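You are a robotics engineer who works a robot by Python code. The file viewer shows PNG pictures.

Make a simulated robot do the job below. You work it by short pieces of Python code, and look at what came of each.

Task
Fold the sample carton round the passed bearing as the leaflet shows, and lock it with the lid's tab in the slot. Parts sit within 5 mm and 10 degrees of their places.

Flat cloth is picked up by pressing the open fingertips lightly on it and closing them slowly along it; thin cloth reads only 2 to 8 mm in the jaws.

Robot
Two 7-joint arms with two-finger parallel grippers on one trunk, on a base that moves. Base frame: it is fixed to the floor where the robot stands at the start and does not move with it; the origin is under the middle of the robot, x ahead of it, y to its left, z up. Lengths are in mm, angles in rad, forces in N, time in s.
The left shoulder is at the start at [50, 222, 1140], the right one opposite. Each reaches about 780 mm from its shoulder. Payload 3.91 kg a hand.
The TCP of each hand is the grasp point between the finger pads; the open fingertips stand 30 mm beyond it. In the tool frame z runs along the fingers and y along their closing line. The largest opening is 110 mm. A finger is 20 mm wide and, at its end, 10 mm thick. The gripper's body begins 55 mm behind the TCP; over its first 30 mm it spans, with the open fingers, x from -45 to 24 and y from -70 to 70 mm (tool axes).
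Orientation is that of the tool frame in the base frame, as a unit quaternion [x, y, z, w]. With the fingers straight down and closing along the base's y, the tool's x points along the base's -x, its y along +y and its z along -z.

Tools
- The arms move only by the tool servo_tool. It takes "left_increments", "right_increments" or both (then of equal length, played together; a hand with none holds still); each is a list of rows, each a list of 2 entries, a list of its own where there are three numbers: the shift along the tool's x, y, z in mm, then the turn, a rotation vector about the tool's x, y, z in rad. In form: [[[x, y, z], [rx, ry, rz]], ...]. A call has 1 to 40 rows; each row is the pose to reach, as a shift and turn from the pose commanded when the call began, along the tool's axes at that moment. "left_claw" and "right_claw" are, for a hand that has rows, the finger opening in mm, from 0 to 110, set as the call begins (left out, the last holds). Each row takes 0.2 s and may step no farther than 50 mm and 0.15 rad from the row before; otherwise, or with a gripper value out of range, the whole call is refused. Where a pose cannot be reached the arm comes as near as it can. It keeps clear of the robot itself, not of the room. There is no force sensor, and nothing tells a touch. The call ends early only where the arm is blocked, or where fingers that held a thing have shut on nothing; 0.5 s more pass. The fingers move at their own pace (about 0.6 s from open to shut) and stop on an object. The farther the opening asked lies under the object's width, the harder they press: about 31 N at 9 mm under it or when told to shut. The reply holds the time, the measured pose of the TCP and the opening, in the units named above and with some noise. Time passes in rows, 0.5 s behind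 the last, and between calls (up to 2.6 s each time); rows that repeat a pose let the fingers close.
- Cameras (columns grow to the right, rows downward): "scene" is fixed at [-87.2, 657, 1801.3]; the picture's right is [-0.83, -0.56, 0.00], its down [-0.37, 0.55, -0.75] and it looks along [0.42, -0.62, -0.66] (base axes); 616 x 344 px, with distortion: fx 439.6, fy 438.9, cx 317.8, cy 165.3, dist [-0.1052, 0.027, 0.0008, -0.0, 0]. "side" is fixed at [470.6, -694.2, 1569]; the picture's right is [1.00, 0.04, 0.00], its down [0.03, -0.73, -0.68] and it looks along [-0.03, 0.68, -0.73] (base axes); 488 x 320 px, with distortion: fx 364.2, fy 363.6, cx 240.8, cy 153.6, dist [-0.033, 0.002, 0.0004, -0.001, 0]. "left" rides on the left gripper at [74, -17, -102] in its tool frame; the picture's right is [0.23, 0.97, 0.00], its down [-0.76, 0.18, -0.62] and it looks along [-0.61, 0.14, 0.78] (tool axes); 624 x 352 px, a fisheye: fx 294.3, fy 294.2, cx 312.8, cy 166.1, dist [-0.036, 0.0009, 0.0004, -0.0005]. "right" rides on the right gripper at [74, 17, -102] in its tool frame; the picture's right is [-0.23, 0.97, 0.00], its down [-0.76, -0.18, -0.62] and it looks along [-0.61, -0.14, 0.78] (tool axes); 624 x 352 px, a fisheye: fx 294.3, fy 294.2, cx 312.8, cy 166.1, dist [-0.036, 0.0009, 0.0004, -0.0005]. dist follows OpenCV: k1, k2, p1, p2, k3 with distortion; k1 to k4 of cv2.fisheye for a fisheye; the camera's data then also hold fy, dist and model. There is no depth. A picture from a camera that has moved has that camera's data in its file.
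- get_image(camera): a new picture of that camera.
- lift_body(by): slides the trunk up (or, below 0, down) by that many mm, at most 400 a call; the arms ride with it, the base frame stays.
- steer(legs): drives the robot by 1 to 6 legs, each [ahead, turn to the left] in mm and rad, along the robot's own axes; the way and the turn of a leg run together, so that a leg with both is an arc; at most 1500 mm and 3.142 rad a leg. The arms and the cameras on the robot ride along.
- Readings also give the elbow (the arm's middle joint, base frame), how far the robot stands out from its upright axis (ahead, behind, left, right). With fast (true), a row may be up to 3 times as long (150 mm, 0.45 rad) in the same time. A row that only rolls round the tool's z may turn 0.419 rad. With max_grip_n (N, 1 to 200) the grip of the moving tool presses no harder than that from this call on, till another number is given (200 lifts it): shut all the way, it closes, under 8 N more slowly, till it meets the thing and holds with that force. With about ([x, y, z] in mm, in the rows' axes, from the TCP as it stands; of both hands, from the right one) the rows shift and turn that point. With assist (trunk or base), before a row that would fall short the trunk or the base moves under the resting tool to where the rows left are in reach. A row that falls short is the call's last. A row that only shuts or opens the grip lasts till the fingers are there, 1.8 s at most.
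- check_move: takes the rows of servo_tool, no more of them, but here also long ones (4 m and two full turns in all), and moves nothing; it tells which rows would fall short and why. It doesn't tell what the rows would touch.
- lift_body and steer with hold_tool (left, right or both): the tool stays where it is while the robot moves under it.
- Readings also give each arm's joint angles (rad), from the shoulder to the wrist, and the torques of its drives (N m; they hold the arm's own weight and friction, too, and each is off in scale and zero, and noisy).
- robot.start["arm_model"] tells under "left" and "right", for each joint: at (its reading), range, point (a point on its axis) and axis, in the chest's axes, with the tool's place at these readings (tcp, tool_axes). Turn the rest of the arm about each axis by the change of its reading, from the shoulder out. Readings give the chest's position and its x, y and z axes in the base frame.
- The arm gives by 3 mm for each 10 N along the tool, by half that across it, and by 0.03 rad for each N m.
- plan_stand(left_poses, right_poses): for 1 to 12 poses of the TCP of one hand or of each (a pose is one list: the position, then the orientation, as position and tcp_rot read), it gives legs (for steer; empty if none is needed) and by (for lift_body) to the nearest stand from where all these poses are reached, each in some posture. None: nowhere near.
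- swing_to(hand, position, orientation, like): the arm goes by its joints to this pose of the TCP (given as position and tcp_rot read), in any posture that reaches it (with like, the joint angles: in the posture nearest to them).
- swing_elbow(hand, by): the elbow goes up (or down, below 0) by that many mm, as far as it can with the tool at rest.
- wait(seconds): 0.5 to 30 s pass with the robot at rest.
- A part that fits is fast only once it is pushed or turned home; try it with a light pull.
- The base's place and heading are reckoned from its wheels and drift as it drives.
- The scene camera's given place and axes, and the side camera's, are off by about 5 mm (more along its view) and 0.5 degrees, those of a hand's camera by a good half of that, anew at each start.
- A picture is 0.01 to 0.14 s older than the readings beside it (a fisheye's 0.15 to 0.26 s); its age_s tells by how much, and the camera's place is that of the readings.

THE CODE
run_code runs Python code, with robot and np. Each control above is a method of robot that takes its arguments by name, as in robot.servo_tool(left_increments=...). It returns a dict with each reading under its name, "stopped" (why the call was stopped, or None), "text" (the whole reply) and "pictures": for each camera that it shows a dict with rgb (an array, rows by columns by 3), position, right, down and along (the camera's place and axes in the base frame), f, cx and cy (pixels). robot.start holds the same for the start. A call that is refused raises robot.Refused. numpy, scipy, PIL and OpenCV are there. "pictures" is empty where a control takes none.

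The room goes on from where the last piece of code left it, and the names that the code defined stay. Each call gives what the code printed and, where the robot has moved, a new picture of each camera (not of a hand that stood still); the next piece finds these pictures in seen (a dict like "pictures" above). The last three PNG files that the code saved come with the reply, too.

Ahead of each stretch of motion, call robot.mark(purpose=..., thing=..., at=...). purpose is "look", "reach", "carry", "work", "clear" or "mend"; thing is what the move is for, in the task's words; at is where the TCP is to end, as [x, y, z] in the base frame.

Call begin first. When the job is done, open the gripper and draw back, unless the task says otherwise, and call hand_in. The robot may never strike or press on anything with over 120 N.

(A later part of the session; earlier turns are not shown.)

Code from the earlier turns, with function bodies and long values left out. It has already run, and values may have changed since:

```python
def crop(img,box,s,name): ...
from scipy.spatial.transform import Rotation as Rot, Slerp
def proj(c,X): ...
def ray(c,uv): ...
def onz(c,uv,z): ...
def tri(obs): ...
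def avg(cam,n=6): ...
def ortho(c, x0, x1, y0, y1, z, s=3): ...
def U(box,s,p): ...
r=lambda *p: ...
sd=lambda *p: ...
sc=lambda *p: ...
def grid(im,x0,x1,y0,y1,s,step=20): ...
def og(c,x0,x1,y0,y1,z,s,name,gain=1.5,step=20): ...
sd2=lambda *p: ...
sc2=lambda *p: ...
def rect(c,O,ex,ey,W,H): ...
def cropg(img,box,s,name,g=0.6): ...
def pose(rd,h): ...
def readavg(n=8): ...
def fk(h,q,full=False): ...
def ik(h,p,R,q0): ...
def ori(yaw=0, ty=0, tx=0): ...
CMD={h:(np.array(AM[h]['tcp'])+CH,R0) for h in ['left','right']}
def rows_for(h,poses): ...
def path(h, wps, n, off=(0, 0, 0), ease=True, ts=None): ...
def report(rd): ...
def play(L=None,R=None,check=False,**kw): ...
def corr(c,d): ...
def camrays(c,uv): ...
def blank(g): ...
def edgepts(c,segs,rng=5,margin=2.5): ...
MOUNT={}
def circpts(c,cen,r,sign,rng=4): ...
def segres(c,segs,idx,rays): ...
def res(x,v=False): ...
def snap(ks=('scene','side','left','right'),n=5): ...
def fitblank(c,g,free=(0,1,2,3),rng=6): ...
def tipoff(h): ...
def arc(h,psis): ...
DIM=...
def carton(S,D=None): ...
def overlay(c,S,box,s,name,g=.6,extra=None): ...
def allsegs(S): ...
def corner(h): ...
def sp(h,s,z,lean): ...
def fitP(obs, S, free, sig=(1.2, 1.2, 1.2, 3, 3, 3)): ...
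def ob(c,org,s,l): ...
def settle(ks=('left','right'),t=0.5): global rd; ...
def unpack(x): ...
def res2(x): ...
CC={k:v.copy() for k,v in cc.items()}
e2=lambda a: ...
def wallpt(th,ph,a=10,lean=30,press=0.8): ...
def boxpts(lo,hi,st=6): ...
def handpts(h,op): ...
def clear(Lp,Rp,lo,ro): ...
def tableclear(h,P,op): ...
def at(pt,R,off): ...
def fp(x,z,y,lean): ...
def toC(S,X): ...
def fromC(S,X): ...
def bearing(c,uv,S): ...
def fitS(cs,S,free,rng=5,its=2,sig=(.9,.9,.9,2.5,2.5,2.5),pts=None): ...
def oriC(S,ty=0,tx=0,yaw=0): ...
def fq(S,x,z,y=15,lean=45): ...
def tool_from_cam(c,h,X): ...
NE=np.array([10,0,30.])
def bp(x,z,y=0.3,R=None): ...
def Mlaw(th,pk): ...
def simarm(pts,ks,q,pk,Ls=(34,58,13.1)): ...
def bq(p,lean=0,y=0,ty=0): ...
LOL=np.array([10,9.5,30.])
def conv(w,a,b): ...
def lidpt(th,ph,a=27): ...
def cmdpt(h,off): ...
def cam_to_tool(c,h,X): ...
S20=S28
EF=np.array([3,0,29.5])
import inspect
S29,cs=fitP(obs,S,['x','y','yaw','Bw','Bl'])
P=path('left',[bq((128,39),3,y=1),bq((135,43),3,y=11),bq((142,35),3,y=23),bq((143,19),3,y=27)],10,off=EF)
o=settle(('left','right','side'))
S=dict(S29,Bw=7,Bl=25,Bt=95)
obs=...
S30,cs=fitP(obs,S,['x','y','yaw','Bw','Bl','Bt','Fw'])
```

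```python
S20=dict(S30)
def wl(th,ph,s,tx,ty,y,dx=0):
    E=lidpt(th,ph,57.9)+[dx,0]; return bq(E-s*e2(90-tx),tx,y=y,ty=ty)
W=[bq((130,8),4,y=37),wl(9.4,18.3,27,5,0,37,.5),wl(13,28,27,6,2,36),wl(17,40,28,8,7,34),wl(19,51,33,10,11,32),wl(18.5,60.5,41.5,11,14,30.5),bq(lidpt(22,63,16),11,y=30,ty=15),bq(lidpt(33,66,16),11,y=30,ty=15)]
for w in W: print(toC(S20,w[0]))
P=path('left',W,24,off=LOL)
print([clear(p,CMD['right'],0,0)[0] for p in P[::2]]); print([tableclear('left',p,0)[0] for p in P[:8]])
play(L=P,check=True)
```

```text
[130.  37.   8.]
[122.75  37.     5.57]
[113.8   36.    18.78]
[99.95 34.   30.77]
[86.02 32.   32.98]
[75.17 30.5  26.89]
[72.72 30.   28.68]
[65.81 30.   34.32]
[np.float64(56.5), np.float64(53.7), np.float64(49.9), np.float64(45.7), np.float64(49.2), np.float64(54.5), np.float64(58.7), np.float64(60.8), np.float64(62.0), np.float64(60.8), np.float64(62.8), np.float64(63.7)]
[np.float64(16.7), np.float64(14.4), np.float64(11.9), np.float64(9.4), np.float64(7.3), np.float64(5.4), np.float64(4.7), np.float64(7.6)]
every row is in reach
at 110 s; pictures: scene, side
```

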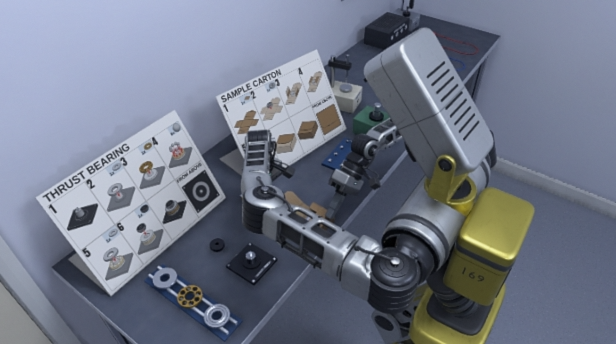

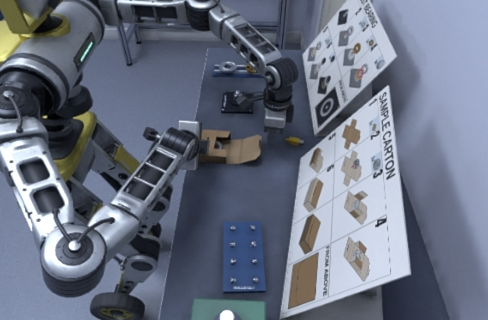

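```python
W=[bq((130,8),4,y=37),wl(9.4,18.3,27,5,0,37,.5),wl(13,28,27,6,2,36),wl(17,40,28.5,8,7,34),wl(19,51,34,10,11,32),wl(18.5,60.5,43,11,14,30.5),bq(lidpt(22,63,14),11,y=30,ty=15),bq(lidpt(33,64,14),11,y=30,ty=15)]
P=path('left',W,22,off=LOL)
robot.mark(purpose='work',thing="carton's lid and back wall",at=P[-1][0].tolist())
rd=play(L=P)
o=settle(('left','right','side','scene'))
cropg(o['left']['rgb'],(90,0,430,220),3,'a.png')
cropg(o['side']['rgb'],(185,95,295,175),9,'b.png')
cropg(o['right']['rgb'],(220,40,460,230),5,'c.png')
```

```text
left tcp [465.1   9.4 913.1] err [ 0.06 -1.54  0.94] rot err(mrad) [ 2. -3.  6.] open 0.0 q [ 1.51  0.3  -1.67  1.33 -1.29  1.34 -2.19] tq [16.63  0.43  6.38  1.31  0.3   0.15  0.09]
right tcp [339.9 -52.5 909.9] err [0.51 0.4  1.37] rot err(mrad) [ 6. -4.  2.] open 0.0 q [ 1.18  0.95 -1.54  2.2  -1.68  0.71 -1.92] tq [7.5  1.66 3.53 1.2  0.02 0.   0.02]
t 114.5 stopped None chest [-0.7, 0.1, 1149.8] [1.8, 4.0, -0.001]
left tcp [465.1   9.5 912.9] err [ 0.06 -1.44  0.74] rot err(mrad) [ 5. -1.  7.] open 0.0 q [ 1.51  0.3  -1.67  1.33 -1.29  1.34 -2.19] tq [16.12 -0.04  6.45  0.81  0.32  0.2   0.03]
right tcp [339.9 -52.6 909.9] err [0.51 0.3  1.37] rot err(mrad) [ 6. -4.  2.] open 0.0 q [ 1.18  0.95 -1.54  2.2  -1.68  0.71 -1.92] tq [ 7.31  1.85  3.56  1.16  0.03 -0.01  0.06]
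t 115.0 stopped None chest [-0.7, 0.1, 1149.8] [1.8, 4.0, -0.001]
at 115 s; pictures: scene, left, side, a.png, b.png, c.png
```

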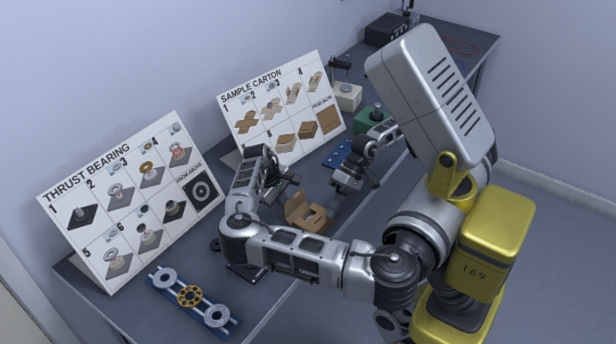

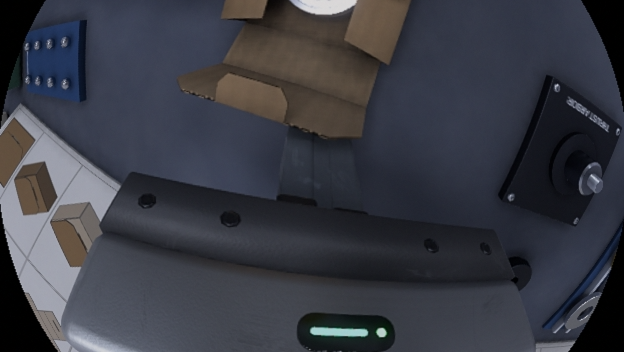

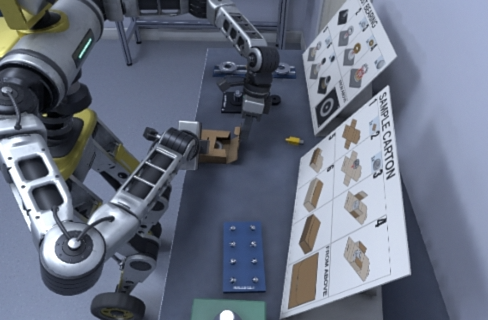

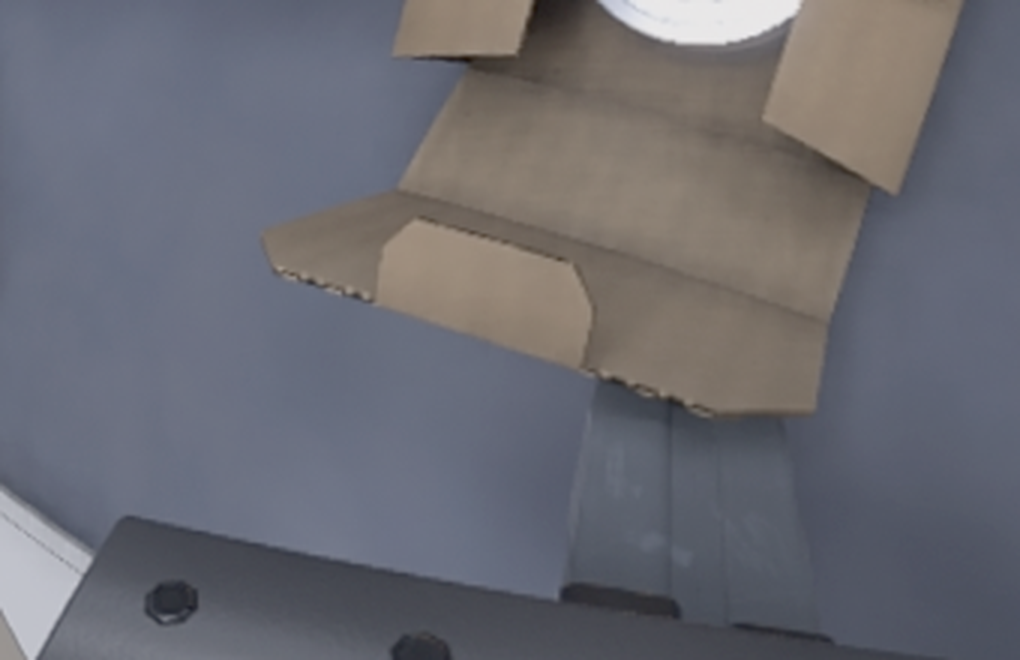

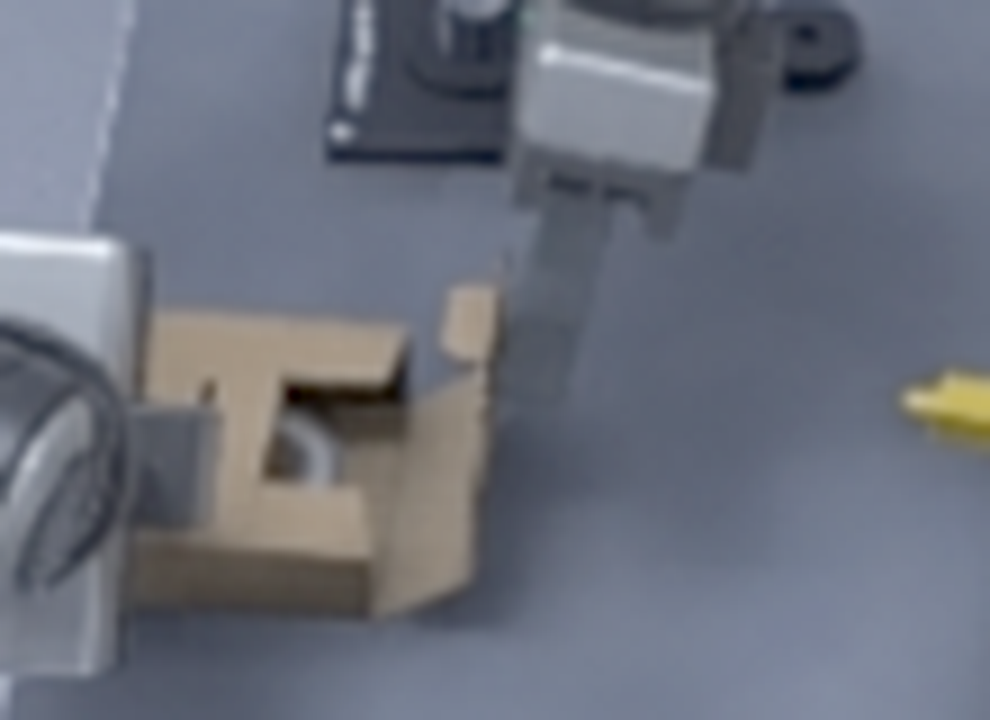

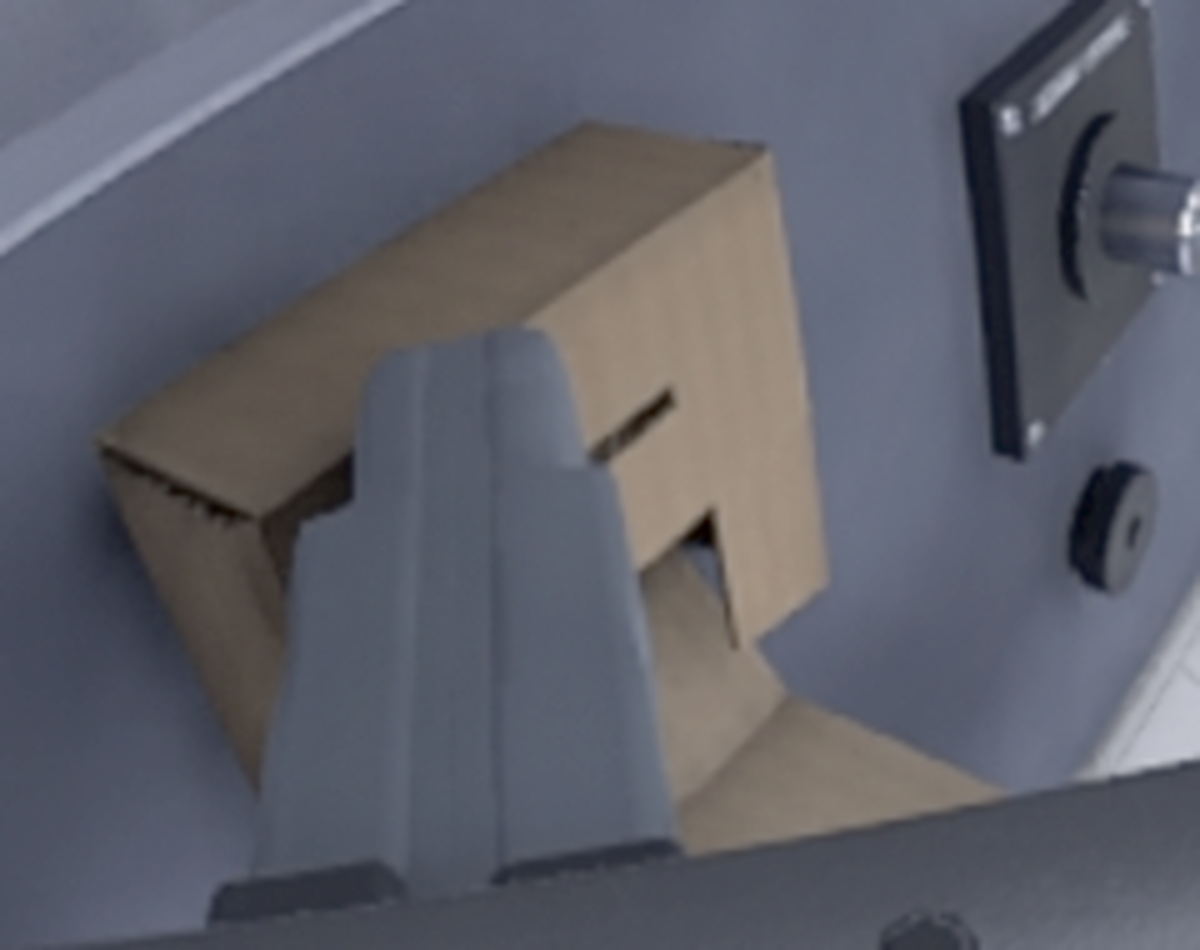

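```python
S=dict(S30,Bw=33,Bl=64)
obs=[ob(o['left'],(90,0),3,[('Bl',0,399,190),('Bl',1,261,236),('Bl',2,274,271),('Bl',3,712,414),('Bl',4,815,411),('Bl',5,828,321),('Bt',0,374,302),('Bt',5,583,368),('Bt',2,415,219),('Bt',3,574,263),('base',1,469,66),('Lw',2,897,194),('Rw',2,394,56)]),
     ob(o['side'],(185,95),9,[('Bl',0,472,578),('base',1,372,617)]),
     ob(o['right'],(220,40),5,[('base',0,97,440),('base',3,588,122),('Fw',1,260,518),('Fw',2,766,148),('Bl',5,790,694),('Lw',2,828,584)])]
S31,cs=fitP(obs,S,['x','y','yaw','Bw','Bl','Bt','Fw','Lw','Rw'])
overlay(cs[0],S31,(90,0,430,220),3,'a.png')
def onlid(S,X):
    q=np.atleast_2d(toC(S,X)); k=np.array([39.8,0])+34.2*e2(S['Bw']); ps=S['Bw']+S['Bl']; d=q[:,[0,2]]-k
    return np.c_[d@e2(ps),q[:,1],d@e2(ps-90)]
X=tool_from_cam(cs[0],'left',[LOL]); print(toC(S31,X),onlid(S31,X),toC(S31,cmdpt('left',LOL)),onlid(S31,cmdpt('left',LOL)))
cropg(o['scene']['rgb'],(270,170,360,245),10,'b.png')
```

```text
{'x': 381.4, 'y': -11.8, 'yaw': -3.4, 'Bw': 38.9, 'Bl': 48.1, 'Bt': 87.9, 'Fw': 90.8, 'Lw': 84.6, 'Rw': 86.3}
res [-0.8 -0.  -0.5 -0.1  0.2 -0.   0.9 -0.1 -0.6  0.4  0.5  0.5  0.8  0.  -0.6  0.1  0.  -0.4 -0.1  0.2  0.1  0.7 -0.1 -0.9  0.1 -0.4 -0.4 -0.2  0.5  0.1 -0.4
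  0.3 -0.1  0.3 -0.2 -0.5  0.5  0.7  0.   0.1  0.7 -0.5]
[[ 0.37  0.17 -1.72 -0.58 -0.66 -0.22]
 [ 0.09 -0.15  0.02  0.86  0.59 -0.09]
 [ 0.54  1.26 -0.76 -2.08  2.33  0.72]]
[[67.02 29.53 34.04]] [[12.57 29.53 -0.02]] [66.34 29.13 32.41] [[10.91 29.13 -0.62]]
at 115 s; pictures: a.png, b.png
```

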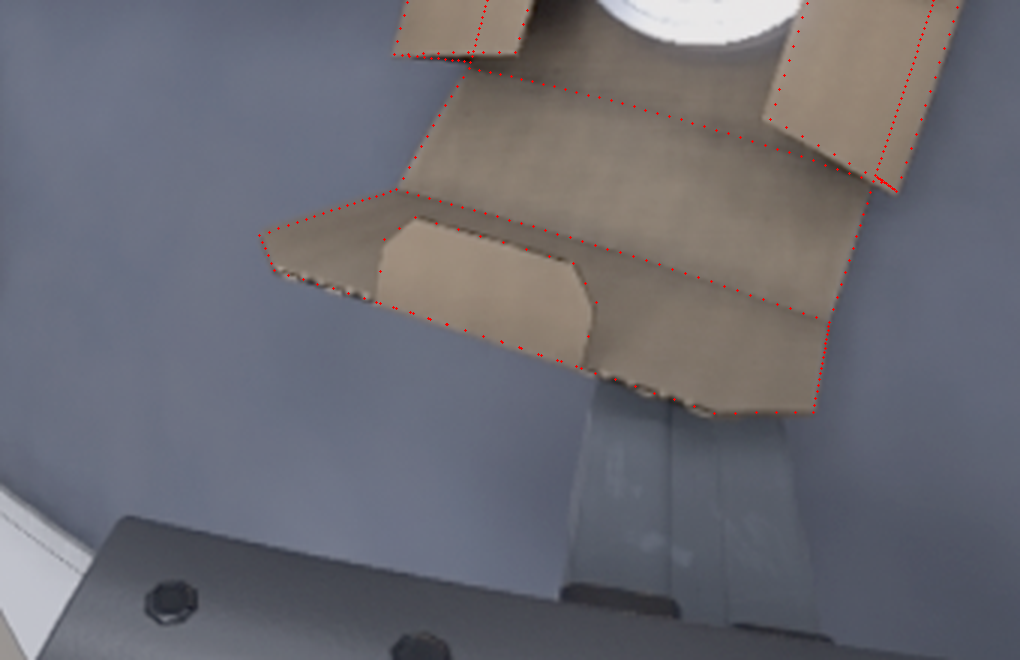

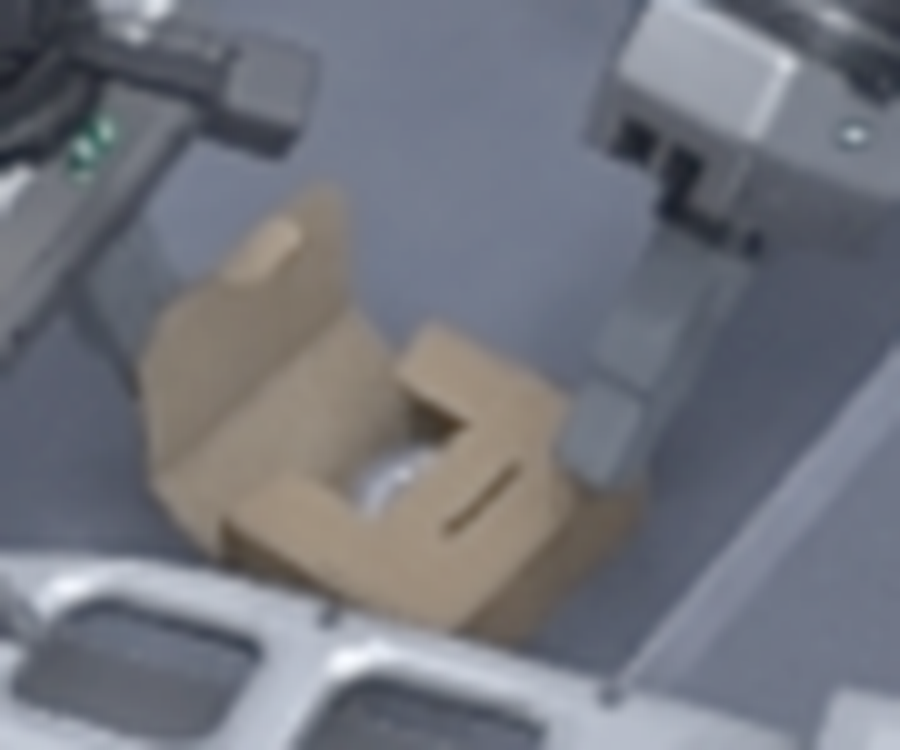

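```python
S20=dict(S31)
def camat(h,Pz):
    m=corr(MOUNT[h],CC[h]); c=dict(m); c['position']=Pz[0]+Pz[1].apply(m['position'])
    for k in ('right','down','along'): c[k]=Pz[1].apply(m[k])
    return c
for tx,ty,yw in [(11,15,0),(5,15,0),(11,25,0),(11,8,0),(11,15,-10),(11,15,10),(20,15,0)]:
    p=lidpt(84,80,14.5); Pz=at(fromC(S20,[p[0],29.5,p[1]]),oriC(S20,ty,tx,yw),LOL)
    c=camat('left',Pz); C=carton(dict(S20,Bw=84,Bl=80))
    print(tx,ty,yw,toC(S20,c['position']).round(),proj(c,C['Ff1']).round().tolist(),proj(c,C['Bt'][[2,3]]).round().tolist(),clear(Pz,CMD['right'],0,0)[0])
```

```text
11 15 0 [ -6.  39. 186.] [[280.0, -7.0], [278.0, 0.0], [338.0, 15.0], [341.0, 8.0]] [[286.0, -1.0], [327.0, 9.0]] 43.2
5 15 0 [-22.  39. 181.] [[277.0, -8.0], [275.0, -1.0], [337.0, 13.0], [339.0, 6.0]] [[283.0, -1.0], [326.0, 9.0]] 37.0
11 25 0 [ -7.  62. 182.] [[291.0, -6.0], [288.0, 0.0], [343.0, 16.0], [346.0, 9.0]] [[294.0, -0.0], [332.0, 10.0]] 58.7
11 8 0 [ -6.  22. 186.] [[274.0, -7.0], [272.0, 0.0], [335.0, 14.0], [337.0, 7.0]] [[281.0, -0.0], [325.0, 9.0]] 34.7
11 15 -10 [-11.  50. 184.] [[264.0, 5.0], [263.0, 11.0], [323.0, 15.0], [324.0, 8.0]] [[270.0, 10.0], [311.0, 12.0]] 39.7
11 15 10 [ -0.  28. 187.] [[299.0, -15.0], [296.0, -8.0], [353.0, 17.0], [357.0, 10.0]] [[304.0, -8.0], [344.0, 10.0]] 50.8
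20 15 0 [ 17.  39. 190.] [[284.0, -3.0], [282.0, 4.0], [339.0, 18.0], [342.0, 11.0]] [[290.0, 2.0], [329.0, 12.0]] 54.9
at 115 s; pictures: none, as the robot has not moved
```

```python
def lq(th,ph,a,tx,ty=20,yw=-10,y=29.5,dz=0,dx=0):
    p=lidpt(th,ph,a); return (fromC(S20,[p[0]+dx,y,p[1]+dz]),oriC(S20,ty,tx,yw))
W=[lq(50,53,13,14,16.5,-2.5,dz=-1),lq(62,59,13.5,18,18,-5.5,dz=-1),lq(74,67,14,22,19.5,-8.5,dz=-1),lq(82,78,14.5,23.4,dz=-.8)]
for w in W: print(toC(S20,w[0]))
P=path('left',W,16,off=LOL)
print([clear(p,CMD['right'],0,0)[0] for p in P[::3]])
r=robot.check_move(left_increments=rows_for('left',P)); print(r['text'])
if 'every row is in reach' in r['text']:
    robot.mark(purpose='work',thing="carton's back wall and lid",at=P[-1][0].tolist())
    rd=play(L=P)
    o=settle(('left','right','side','scene'))
    cropg(o['left']['rgb'],(170,0,430,170),4,'a.png')
    cropg(o['side']['rgb'],(185,95,295,175),9,'b.png')
    cropg(o['right']['rgb'],(220,40,460,230),5,'c.png')
```

```text
[58.73 29.5  37.71]
[48.81 29.5  40.59]
[38.29 29.5  40.49]
[30.91 29.5  37.83]
[np.float64(64.4), np.float64(70.6), np.float64(69.0), np.float64(66.8), np.float64(64.4), np.float64(61.3)]
every row is in reach
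left tcp [434.1  14.4 915.8] err [-0.07 -0.03  1.07] rot err(mrad) [2. 0. 8.] open 0.0 q [ 1.44  0.34 -1.6   1.32 -1.15  1.43 -2.37] tq [15.19  0.17  5.52  1.13  0.13  0.35  0.04]
right tcp [339.9 -52.6 909.9] err [0.51 0.3  1.37] rot err(mrad) [ 6. -4.  2.] open 0.0 q [ 1.18  0.95 -1.54  2.2  -1.68  0.71 -1.93] tq [ 7.55  1.64  3.46  1.08 -0.02  0.06  0.01]
t 118.7 stopped None chest [-0.8, 0.0, 1149.8] [1.8, 4.0, -0.001]
left tcp [434.   14.4 915.4] err [-0.17 -0.03  0.67] rot err(mrad) [2. 0. 8.] open 0.0 q [ 1.44  0.34 -1.6   1.32 -1.15  1.43 -2.37] tq [16.   -0.03  5.84  1.2   0.25  0.31  0.03]
right tcp [339.9 -52.6 909.9] err [0.51 0.3  1.37] rot err(mrad) [ 6. -4.  2.] open 0.0 q [ 1.18  0.95 -1.54  2.2  -1.68  0.71 -1.92] tq [ 7.54  1.6   3.45  1.    0.    0.01 -0.01]
t 119.5 stopped None chest [-0.8, 0.1, 1149.8] [1.8, 4.0, -0.001]
at 119 s; pictures: scene, left, side, a.png, b.png, c.png
```

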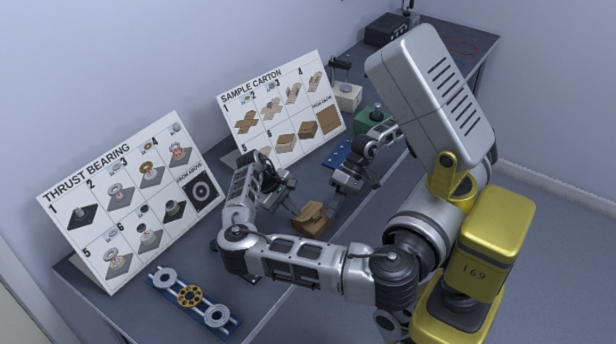

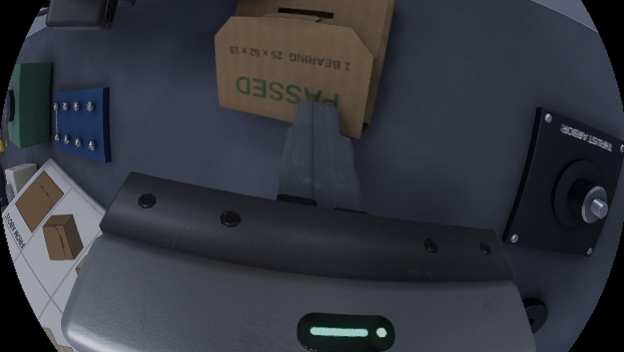

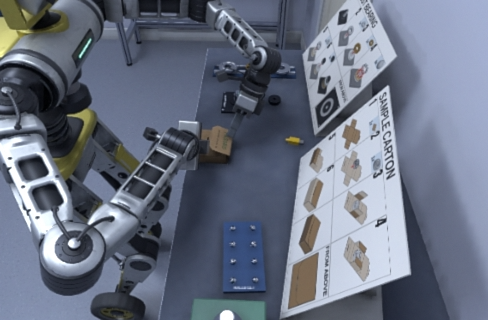

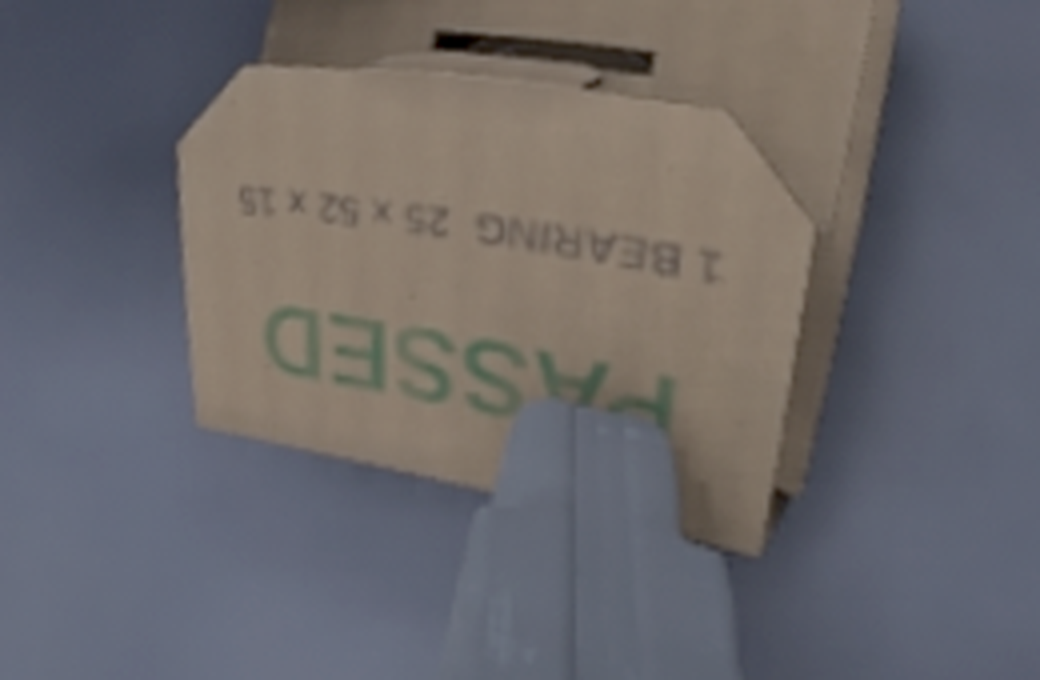

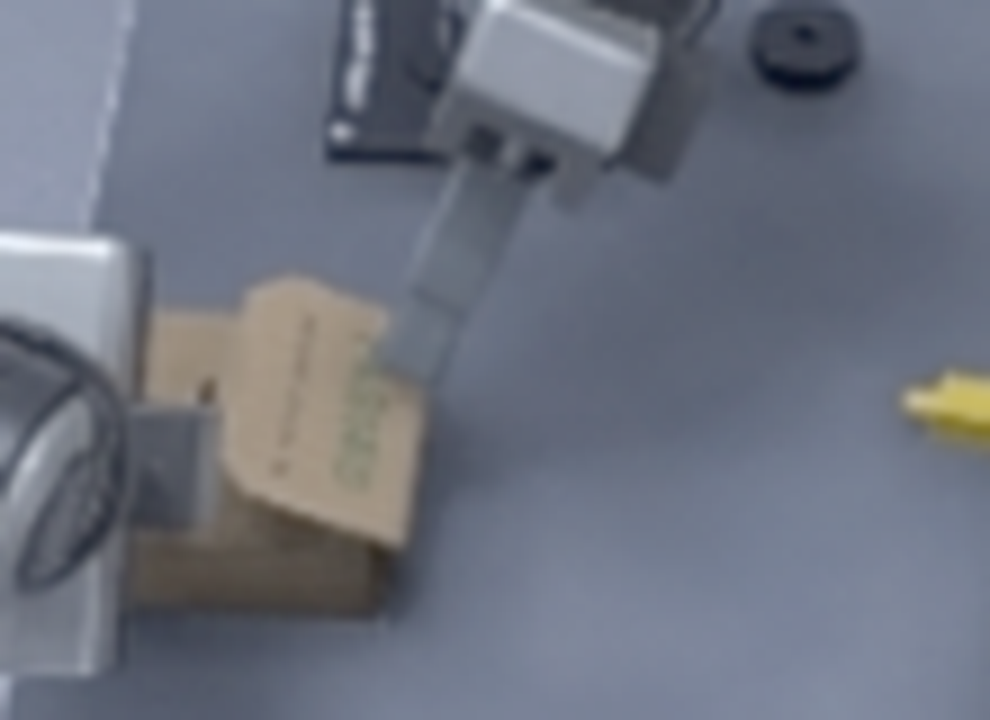

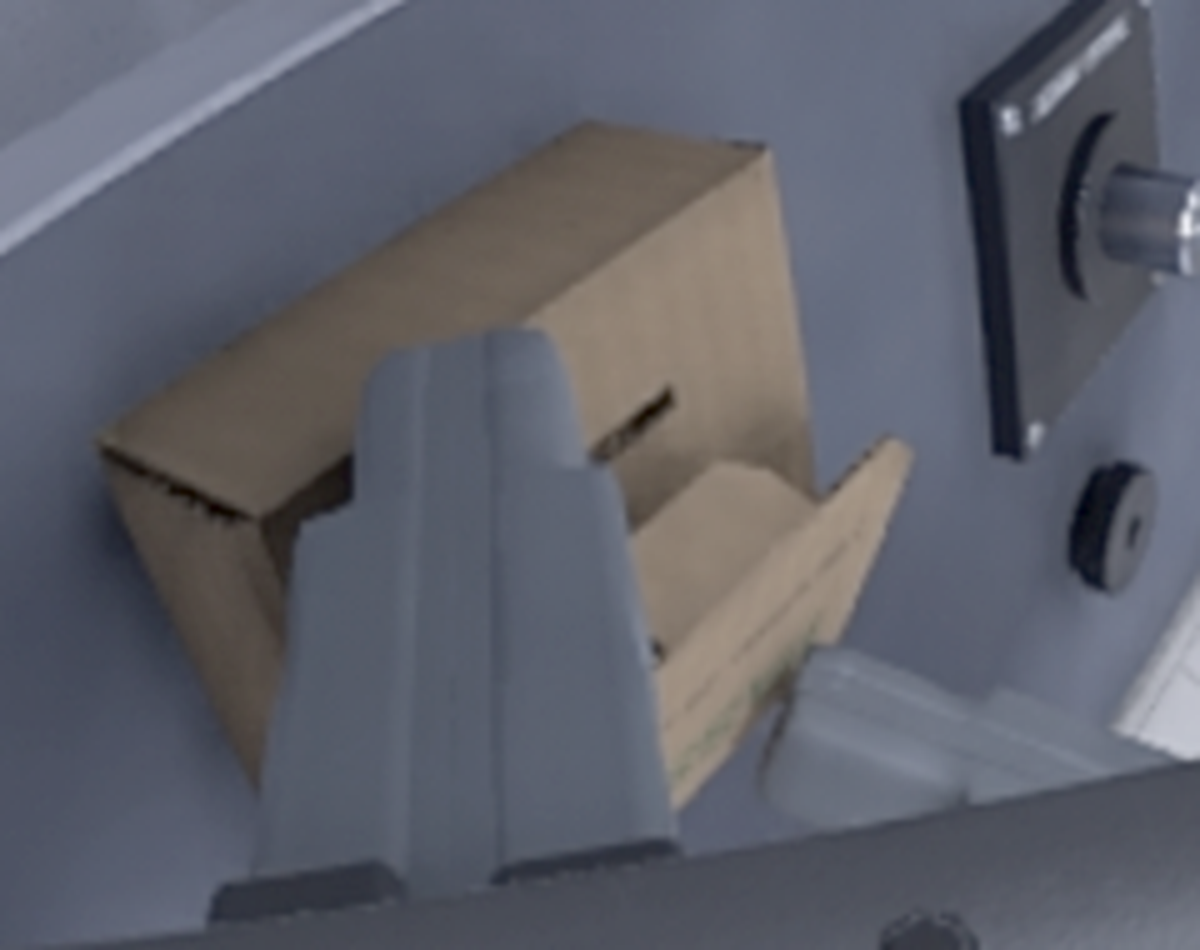

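```python
src=inspect.getsource(carton).replace("[(sl-2,-16.5),(sl+2,-16.5),(sl+2,16.5),(sl-2,16.5)]","[(sl-D['sh'],-D['sy']),(sl+D['sh'],-D['sy']),(sl+D['sh'],D['sy']),(sl-D['sh'],D['sy'])]")
DIM.update(sh=1.6,sy=16.2); exec(src)
S=dict(S31,Bw=81,Bl=75)
obs=[ob(o['left'],(170,0),4,[('Bl',0,198,425),('Bl',1,176,149),('Bl',2,243,66),('Bl',3,725,109),('Bl',4,816,227),('Bl',5,760,557),('Bt',2,415,53),('Bt',3,574,65),('Ff1',0,437,32),('Ff1',1,435,51),('Ff1',2,651,73),('Ff1',3,654,52),('base',2,803,492)]),
     ob(o['side'],(185,95),9,[('Bl',0,403,549),('base',1,372,617),('Bl',1,245,487)]),
     ob(o['right'],(220,40),5,[('base',0,97,440),('base',3,588,122),('Fw',1,260,518),('Fw',2,766,148),('Bl',3,892,436),('Bl',4,912,453),('Bt',3,718,461),('Bt',4,770,470),('Bt',5,819,504),('Ff1',3,670,387),('Ff1',2,675,405)])]
S32,cs=fitP(obs,S,['x','y','yaw','Bw','Bl','Bt','Fw','Ff','sl','sh','sy'])
overlay(cs[0],S32,(170,0,430,170),4,'a.png'); overlay(cs[2],S32,(220,40,460,230),5,'b.png')
C=carton(S32); print(toC(S32,C['Ff1']),toC(S32,C['Bt']),toC(S32,C['Bl'][0]))
X=tool_from_cam(cs[0],'left',[LOL,(-10,9.5,30)]); print(toC(S32,X),onlid(S32,X),toC(S32,cmdpt('left',LOL)),onlid(S32,cmdpt('left',LOL)))
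```

```text
{'x': 381.6, 'y': -11.7, 'yaw': -3.3, 'Bw': 78.0, 'Bl': 79.6, 'Bt': 85.3, 'Fw': 90.8, 'Ff': 88.3, 'sl': 22.4, 'sh': 1.5, 'sy': 16.4}
res [-0.4  0.4 -0.3 -1.1 -0.4  0.3  0.1  0.5  0.1 -0.4  0.5  0.2  3.6 -0.2  2.6  0.2 -0.2  0.2 -0.8  0.1 -0.6 -0.1 -0.3  0.2 -0.6 -1.  -0.5 -0.7  0.4  0.3  0.2
  0.2 -0.2  0.4 -0.1  0.3 -0.1 -0.5  0.4  0.6  0.2  0.3  0.5 -0.7  0.7  0.6 -1.1 -0.8  0.4  1.2 -0.1 -0.6 -0.3 -0.3]
[[ 0.35 -0.42 -0.98  1.29 -2.95 -0.94]
 [ 0.18 -0.22  0.02  1.23  1.14 -0.11]
 [ 0.75  1.43 -0.93 -1.85  1.57  0.71]]
[[-18.46 -16.38  32.63]
 [-15.42 -16.38  32.68]
 [-15.42  16.38  32.68]
 [-18.46  16.38  32.63]] [[ -6.62 -15.1   55.54]
 [-10.77 -15.1   47.44]
 [-12.59 -11.1   43.88]
 [-12.59  11.1   43.88]
 [-10.77  15.1   47.44]
 [ -6.62  15.1   55.54]] [ 46.9  -45.05  33.46]
[[30.96 29.7  38.63]
 [49.54 26.54 31.95]] [[16.71 29.7  -1.3 ]
 [-3.02 26.54 -0.38]] [30.73 29.37 37.83] [[16.61 29.37 -2.12]]
at 119 s; pictures: a.png, b.png
```

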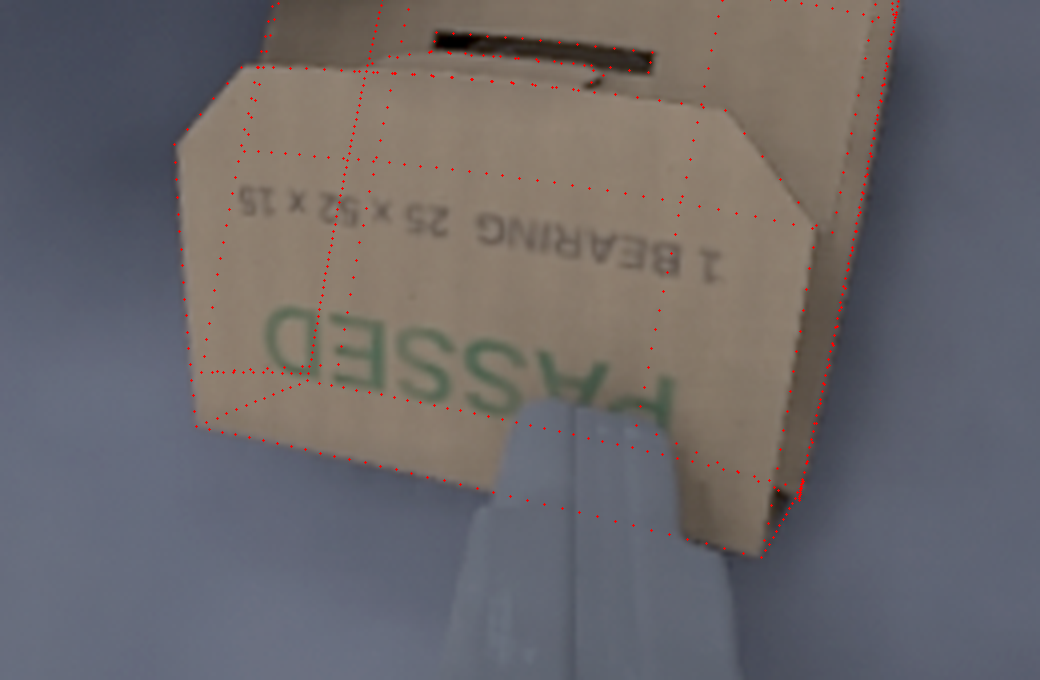

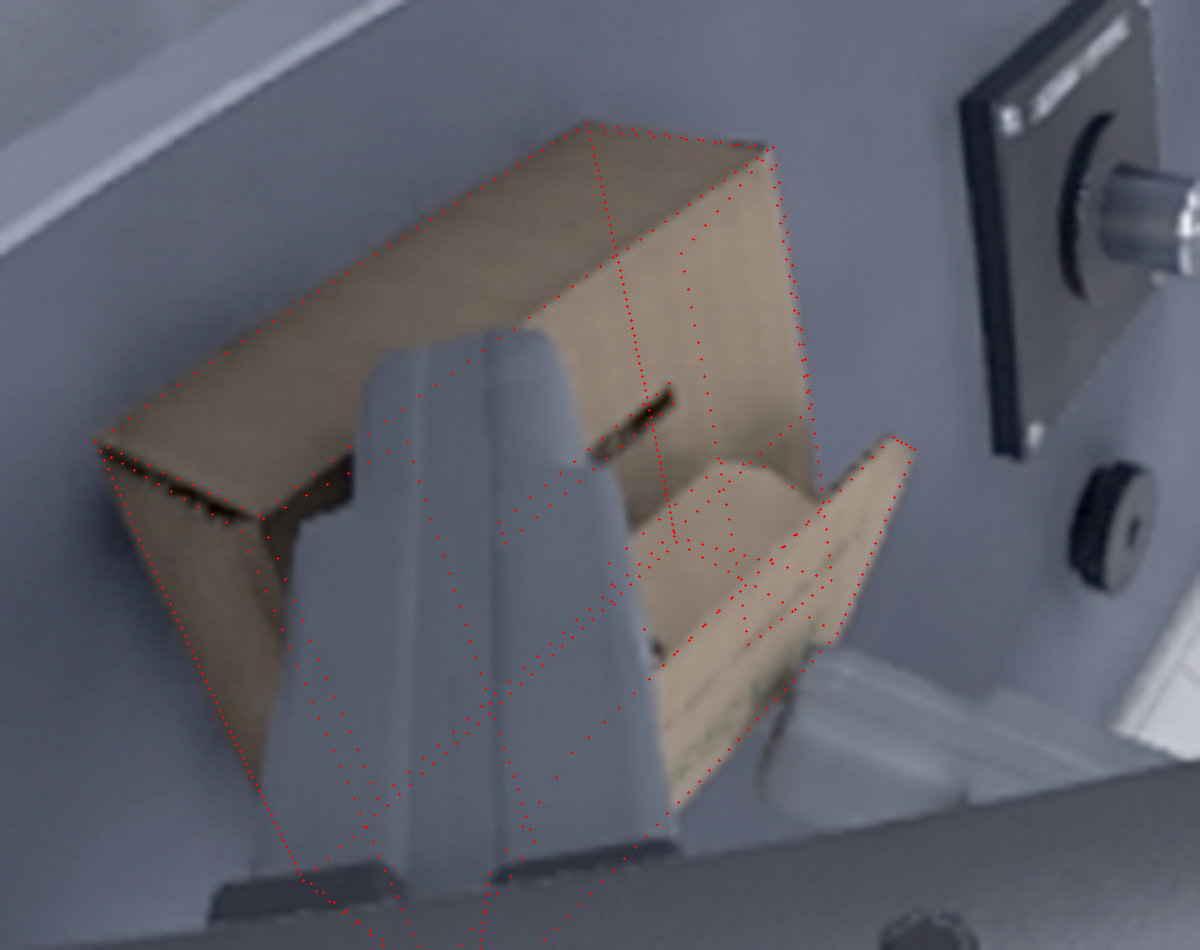

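```python
def withlid(S,P0,th,eps,dz=0,dx=0):
    # hand pose that rides rigidly with the lid from state S to (th,eps)
    k0=np.array([39.8,0])+34.2*e2(S['Bw']); k1=np.array([39.8,0])+34.2*e2(th)+[dx,dz]; de=eps-(180-S['Bw']-S['Bl'])
    Rz=Rot.from_euler('z',S['yaw'],degrees=True); Q=Rz*Rot.from_euler('y',de,degrees=True)*Rz.inv()
    return (fromC(S,[k1[0],0,k1[1]])+Q.apply(P0[0]-fromC(S,[k0[0],0,k0[1]])),Q*P0[1])
P0=CMD['left']
W=[withlid(S32,P0,82.5,20),withlid(S32,P0,84.7,16.5)]
for w,(a,b) in zip(W,[(82.5,20),(84.7,16.5)]): print(onlid(dict(S32,Bw=a,Bl=180-a-b),w[0]+w[1].apply(LOL)))
P=path('left',[conv(w,(0,0,0),LOL) for w in W],6,off=LOL)
robot.mark(purpose='work',thing="lid's tab into the slot",at=P[-1][0].tolist())
rd=play(L=P)
o=settle(('left','right','side','scene'))
cropg(o['left']['rgb'],(200,0,410,150),6,'a.png')
cropg(o['right']['rgb'],(310,60,430,200),8,'c.png')
```

```text
[[16.61 29.37 -2.12]]
[[16.61 29.37 -2.12]]
left tcp [426.9  13.6 918. ] err [-0.17 -1.24  2.42] rot err(mrad) [ 0.  7. -0.] open 0.0 q [ 1.45  0.39 -1.61  1.45 -1.22  1.35 -2.33] tq [15.85  0.61  5.88  1.37  0.2   0.07  0.09]
right tcp [339.9 -52.6 909.9] err [0.51 0.3  1.37] rot err(mrad) [ 6. -4.  2.] open 0.0 q [ 1.18  0.95 -1.54  2.2  -1.68  0.71 -1.93] tq [7.72 2.05 3.55 1.25 0.06 0.02 0.03]
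t 120.7 stopped None chest [-0.8, 0.2, 1149.8] [1.8, 4.0, -0.001]
left tcp [427.   13.6 918.1] err [-0.07 -1.24  2.52] rot err(mrad) [0. 5. 0.] open 0.0 q [ 1.45  0.39 -1.61  1.45 -1.22  1.35 -2.33] tq [15.03 -0.07  6.18  1.21  0.25  0.25  0.03]
right tcp [339.9 -52.6 909.9] err [0.51 0.3  1.37] rot err(mrad) [ 6. -4.  2.] open 0.0 q [ 1.18  0.95 -1.54  2.2  -1.68  0.71 -1.92] tq [ 7.7   1.67  3.69  1.22  0.02 -0.02  0.04]
t 121.3 stopped None chest [-0.8, 0.1, 1149.8] [1.8, 4.0, -0.001]
at 121 s; pictures: scene, left, side, a.png, c.png
```

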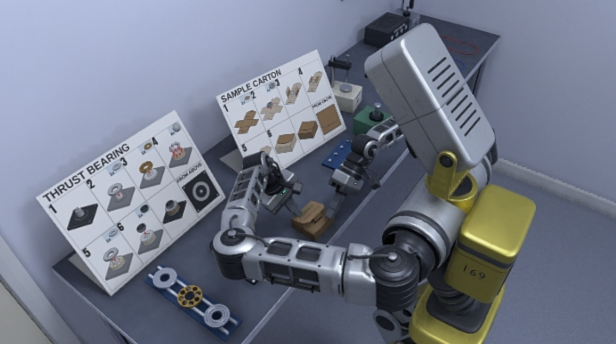

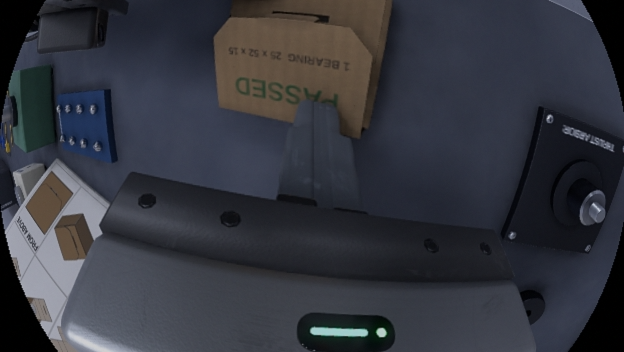

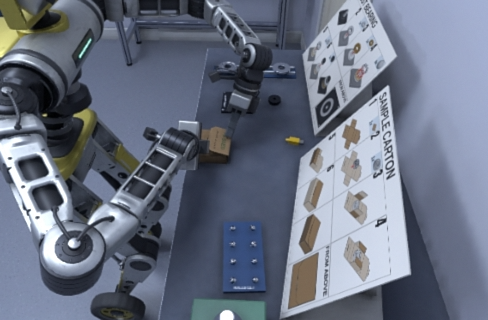

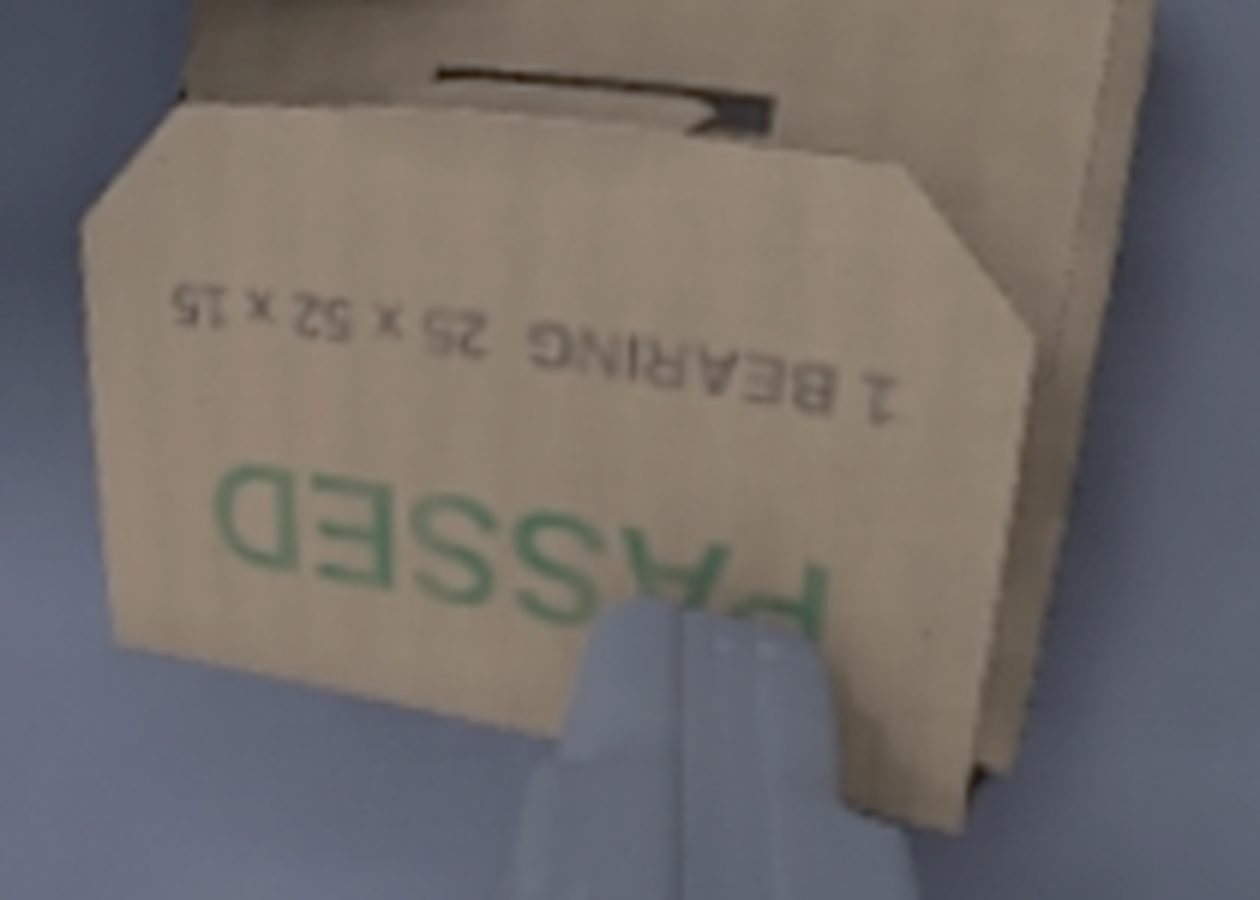

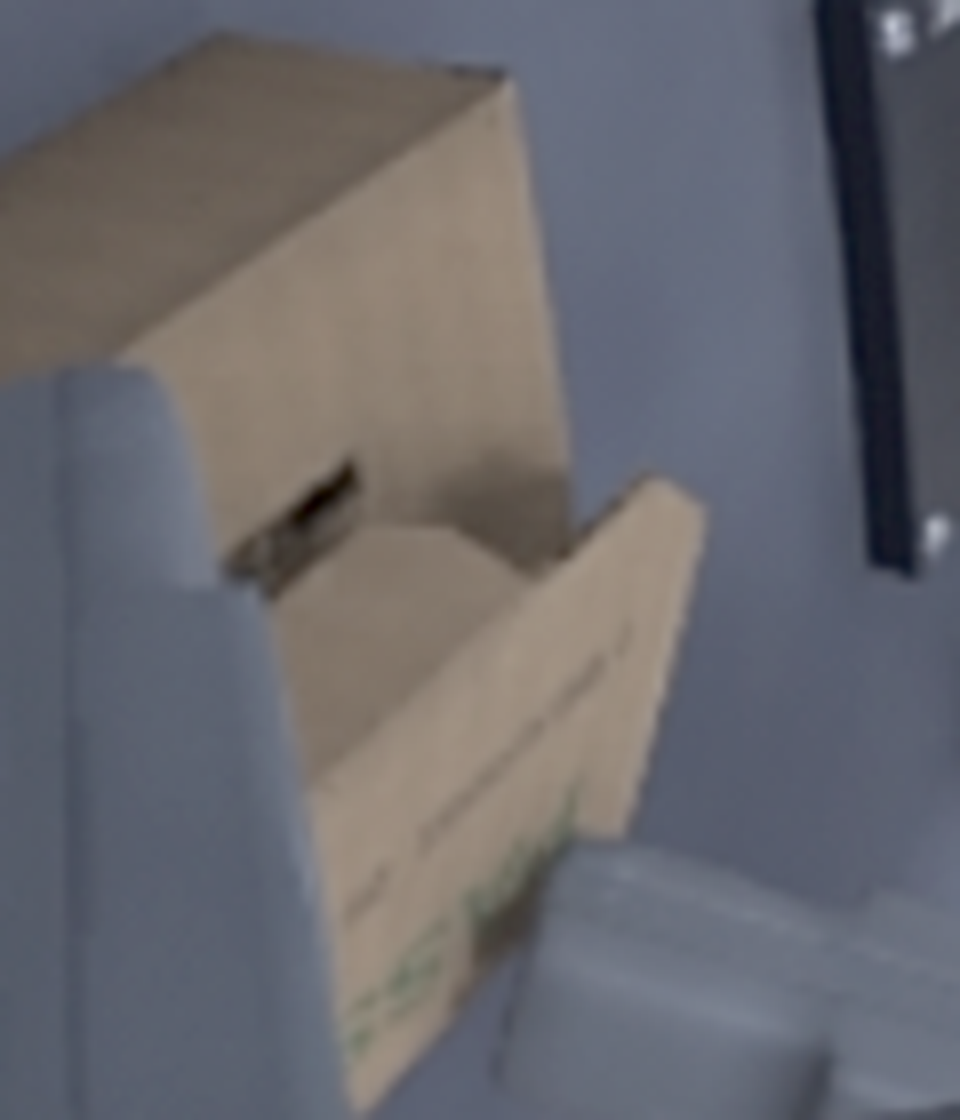

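```python
S=dict(S32,Bw=84,Bl=79)
obs=[ob(o['left'],(200,0),6,[('Bl',0,117,642),('Bl',1,80,225),('Bl',2,183,103),('Bl',3,899,164),('Bl',4,1034,343),('Bl',5,962,835),('Ff1',0,437,65),('Ff1',2,771,133),('Ff1',3,776,98),('Bt',3,675,97),('Bt',5,686,133)]),
     ob(o['right'],(220,40),5,[('base',0,97,440),('Fw',1,260,518)])]
obs[1][1].extend(ob(o['right'],(310,60),8,[('base',3,222,34),('Fw',2,508,78),('Bl',3,655,474),('Bl',4,706,510),('Bt',3,366,524),('Bt',4,452,527),('Bt',5,539,577),('Ff1',3,353,459),('Ff1',2,360,488)])[1])
S33,cs=fitP(obs,S,['x','y','yaw','Bw','Bl','Bt','Fw','Ff','sl'])
overlay(cs[0],S33,(255,0,350,45),12,'a.png'); overlay(cs[1],S33,(310,60,430,200),8,'b.png')
C=carton(S33); print(toC(S33,C['Ff1']),toC(S33,C['Bt']),toC(S33,C['Bl'][0]), toC(S33,cs[0]['position']))
X=tool_from_cam(cs[0],'left',[LOL,(-10,9.5,30)]); print(toC(S33,X),onlid(S33,X),toC(S33,cmdpt('left',LOL)),onlid(S33,cmdpt('left',LOL)))
for e in [15,13,12,10,8,6,4,2,0]:
    C=carton(dict(S33,Bl=180-S33['Bw']-e)); a,b=toC(S33,C['Bt'][0]),toC(S33,C['Bt'][2]); print(e,b,(a+(b-a)*(32.7-a[2])/(b[2]-a[2]))[0].round(2))
```

```text
{'x': 381.0, 'y': -11.7, 'yaw': -3.4, 'Bw': 82.6, 'Bl': 80.8, 'Bt': 84.2, 'Fw': 91.3, 'Ff': 88.3, 'sl': 22.7}
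res [-0.6  0.3  0.1 -0.6 -0.5  0.3  0.6  0.2  0.8 -1.2 -0.3 -0.1  0.4  0.8 -0.8 -0.5 -0.7  0.   2.8  0.2 -0.5  0.5 -0.3  0.1  0.  -0.3 -0.   0.   0.5  0.3  0.2
  0.2  0.  -0.4  1.1 -0.  -0.9 -0.2 -0.2  1.4 -0.  -0.3 -0.1 -0. ]
[[ 0.17 -0.1  -1.64 -0.39 -1.01 -1.08]
 [ 0.62  1.19 -0.55 -1.32  0.68  1.7 ]]
[[-17.93 -16.38  32.43]
 [-14.89 -16.38  32.45]
 [-14.89  16.38  32.45]
 [-17.93  16.38  32.43]] [[-11.25 -15.1   50.49]
 [-14.72 -15.1   42.08]
 [-16.24 -11.1   38.38]
 [-16.24  11.1   38.38]
 [-14.72  15.1   42.08]
 [-11.25  15.1   50.49]] [ 44.23 -45.05  33.91] [  4.77  62.09 185.2 ]
[[27.84 30.09 37.89]
 [46.95 26.82 33.  ]] [[16.84 30.09 -0.88]
 [-2.87 26.82 -0.09]] [27.01 29.42 36.74] [[17.31 29.42 -2.23]]
15 [-16.35 -11.1   36.65] -17.84
13 [-16.4  -11.1   34.53] -17.03
12 [-16.41 -11.1   33.48] -16.65
10 [-16.35 -11.1   31.36] -15.97
8 [-16.23 -11.1   29.25] -15.38
6 [-16.03 -11.1   27.14] -14.87
4 [-15.75 -11.1   25.04] -14.44
2 [-15.41 -11.1   22.95] -14.08
0 [-14.99 -11.1   20.88] -13.8
at 121 s; pictures: a.png, b.png
```

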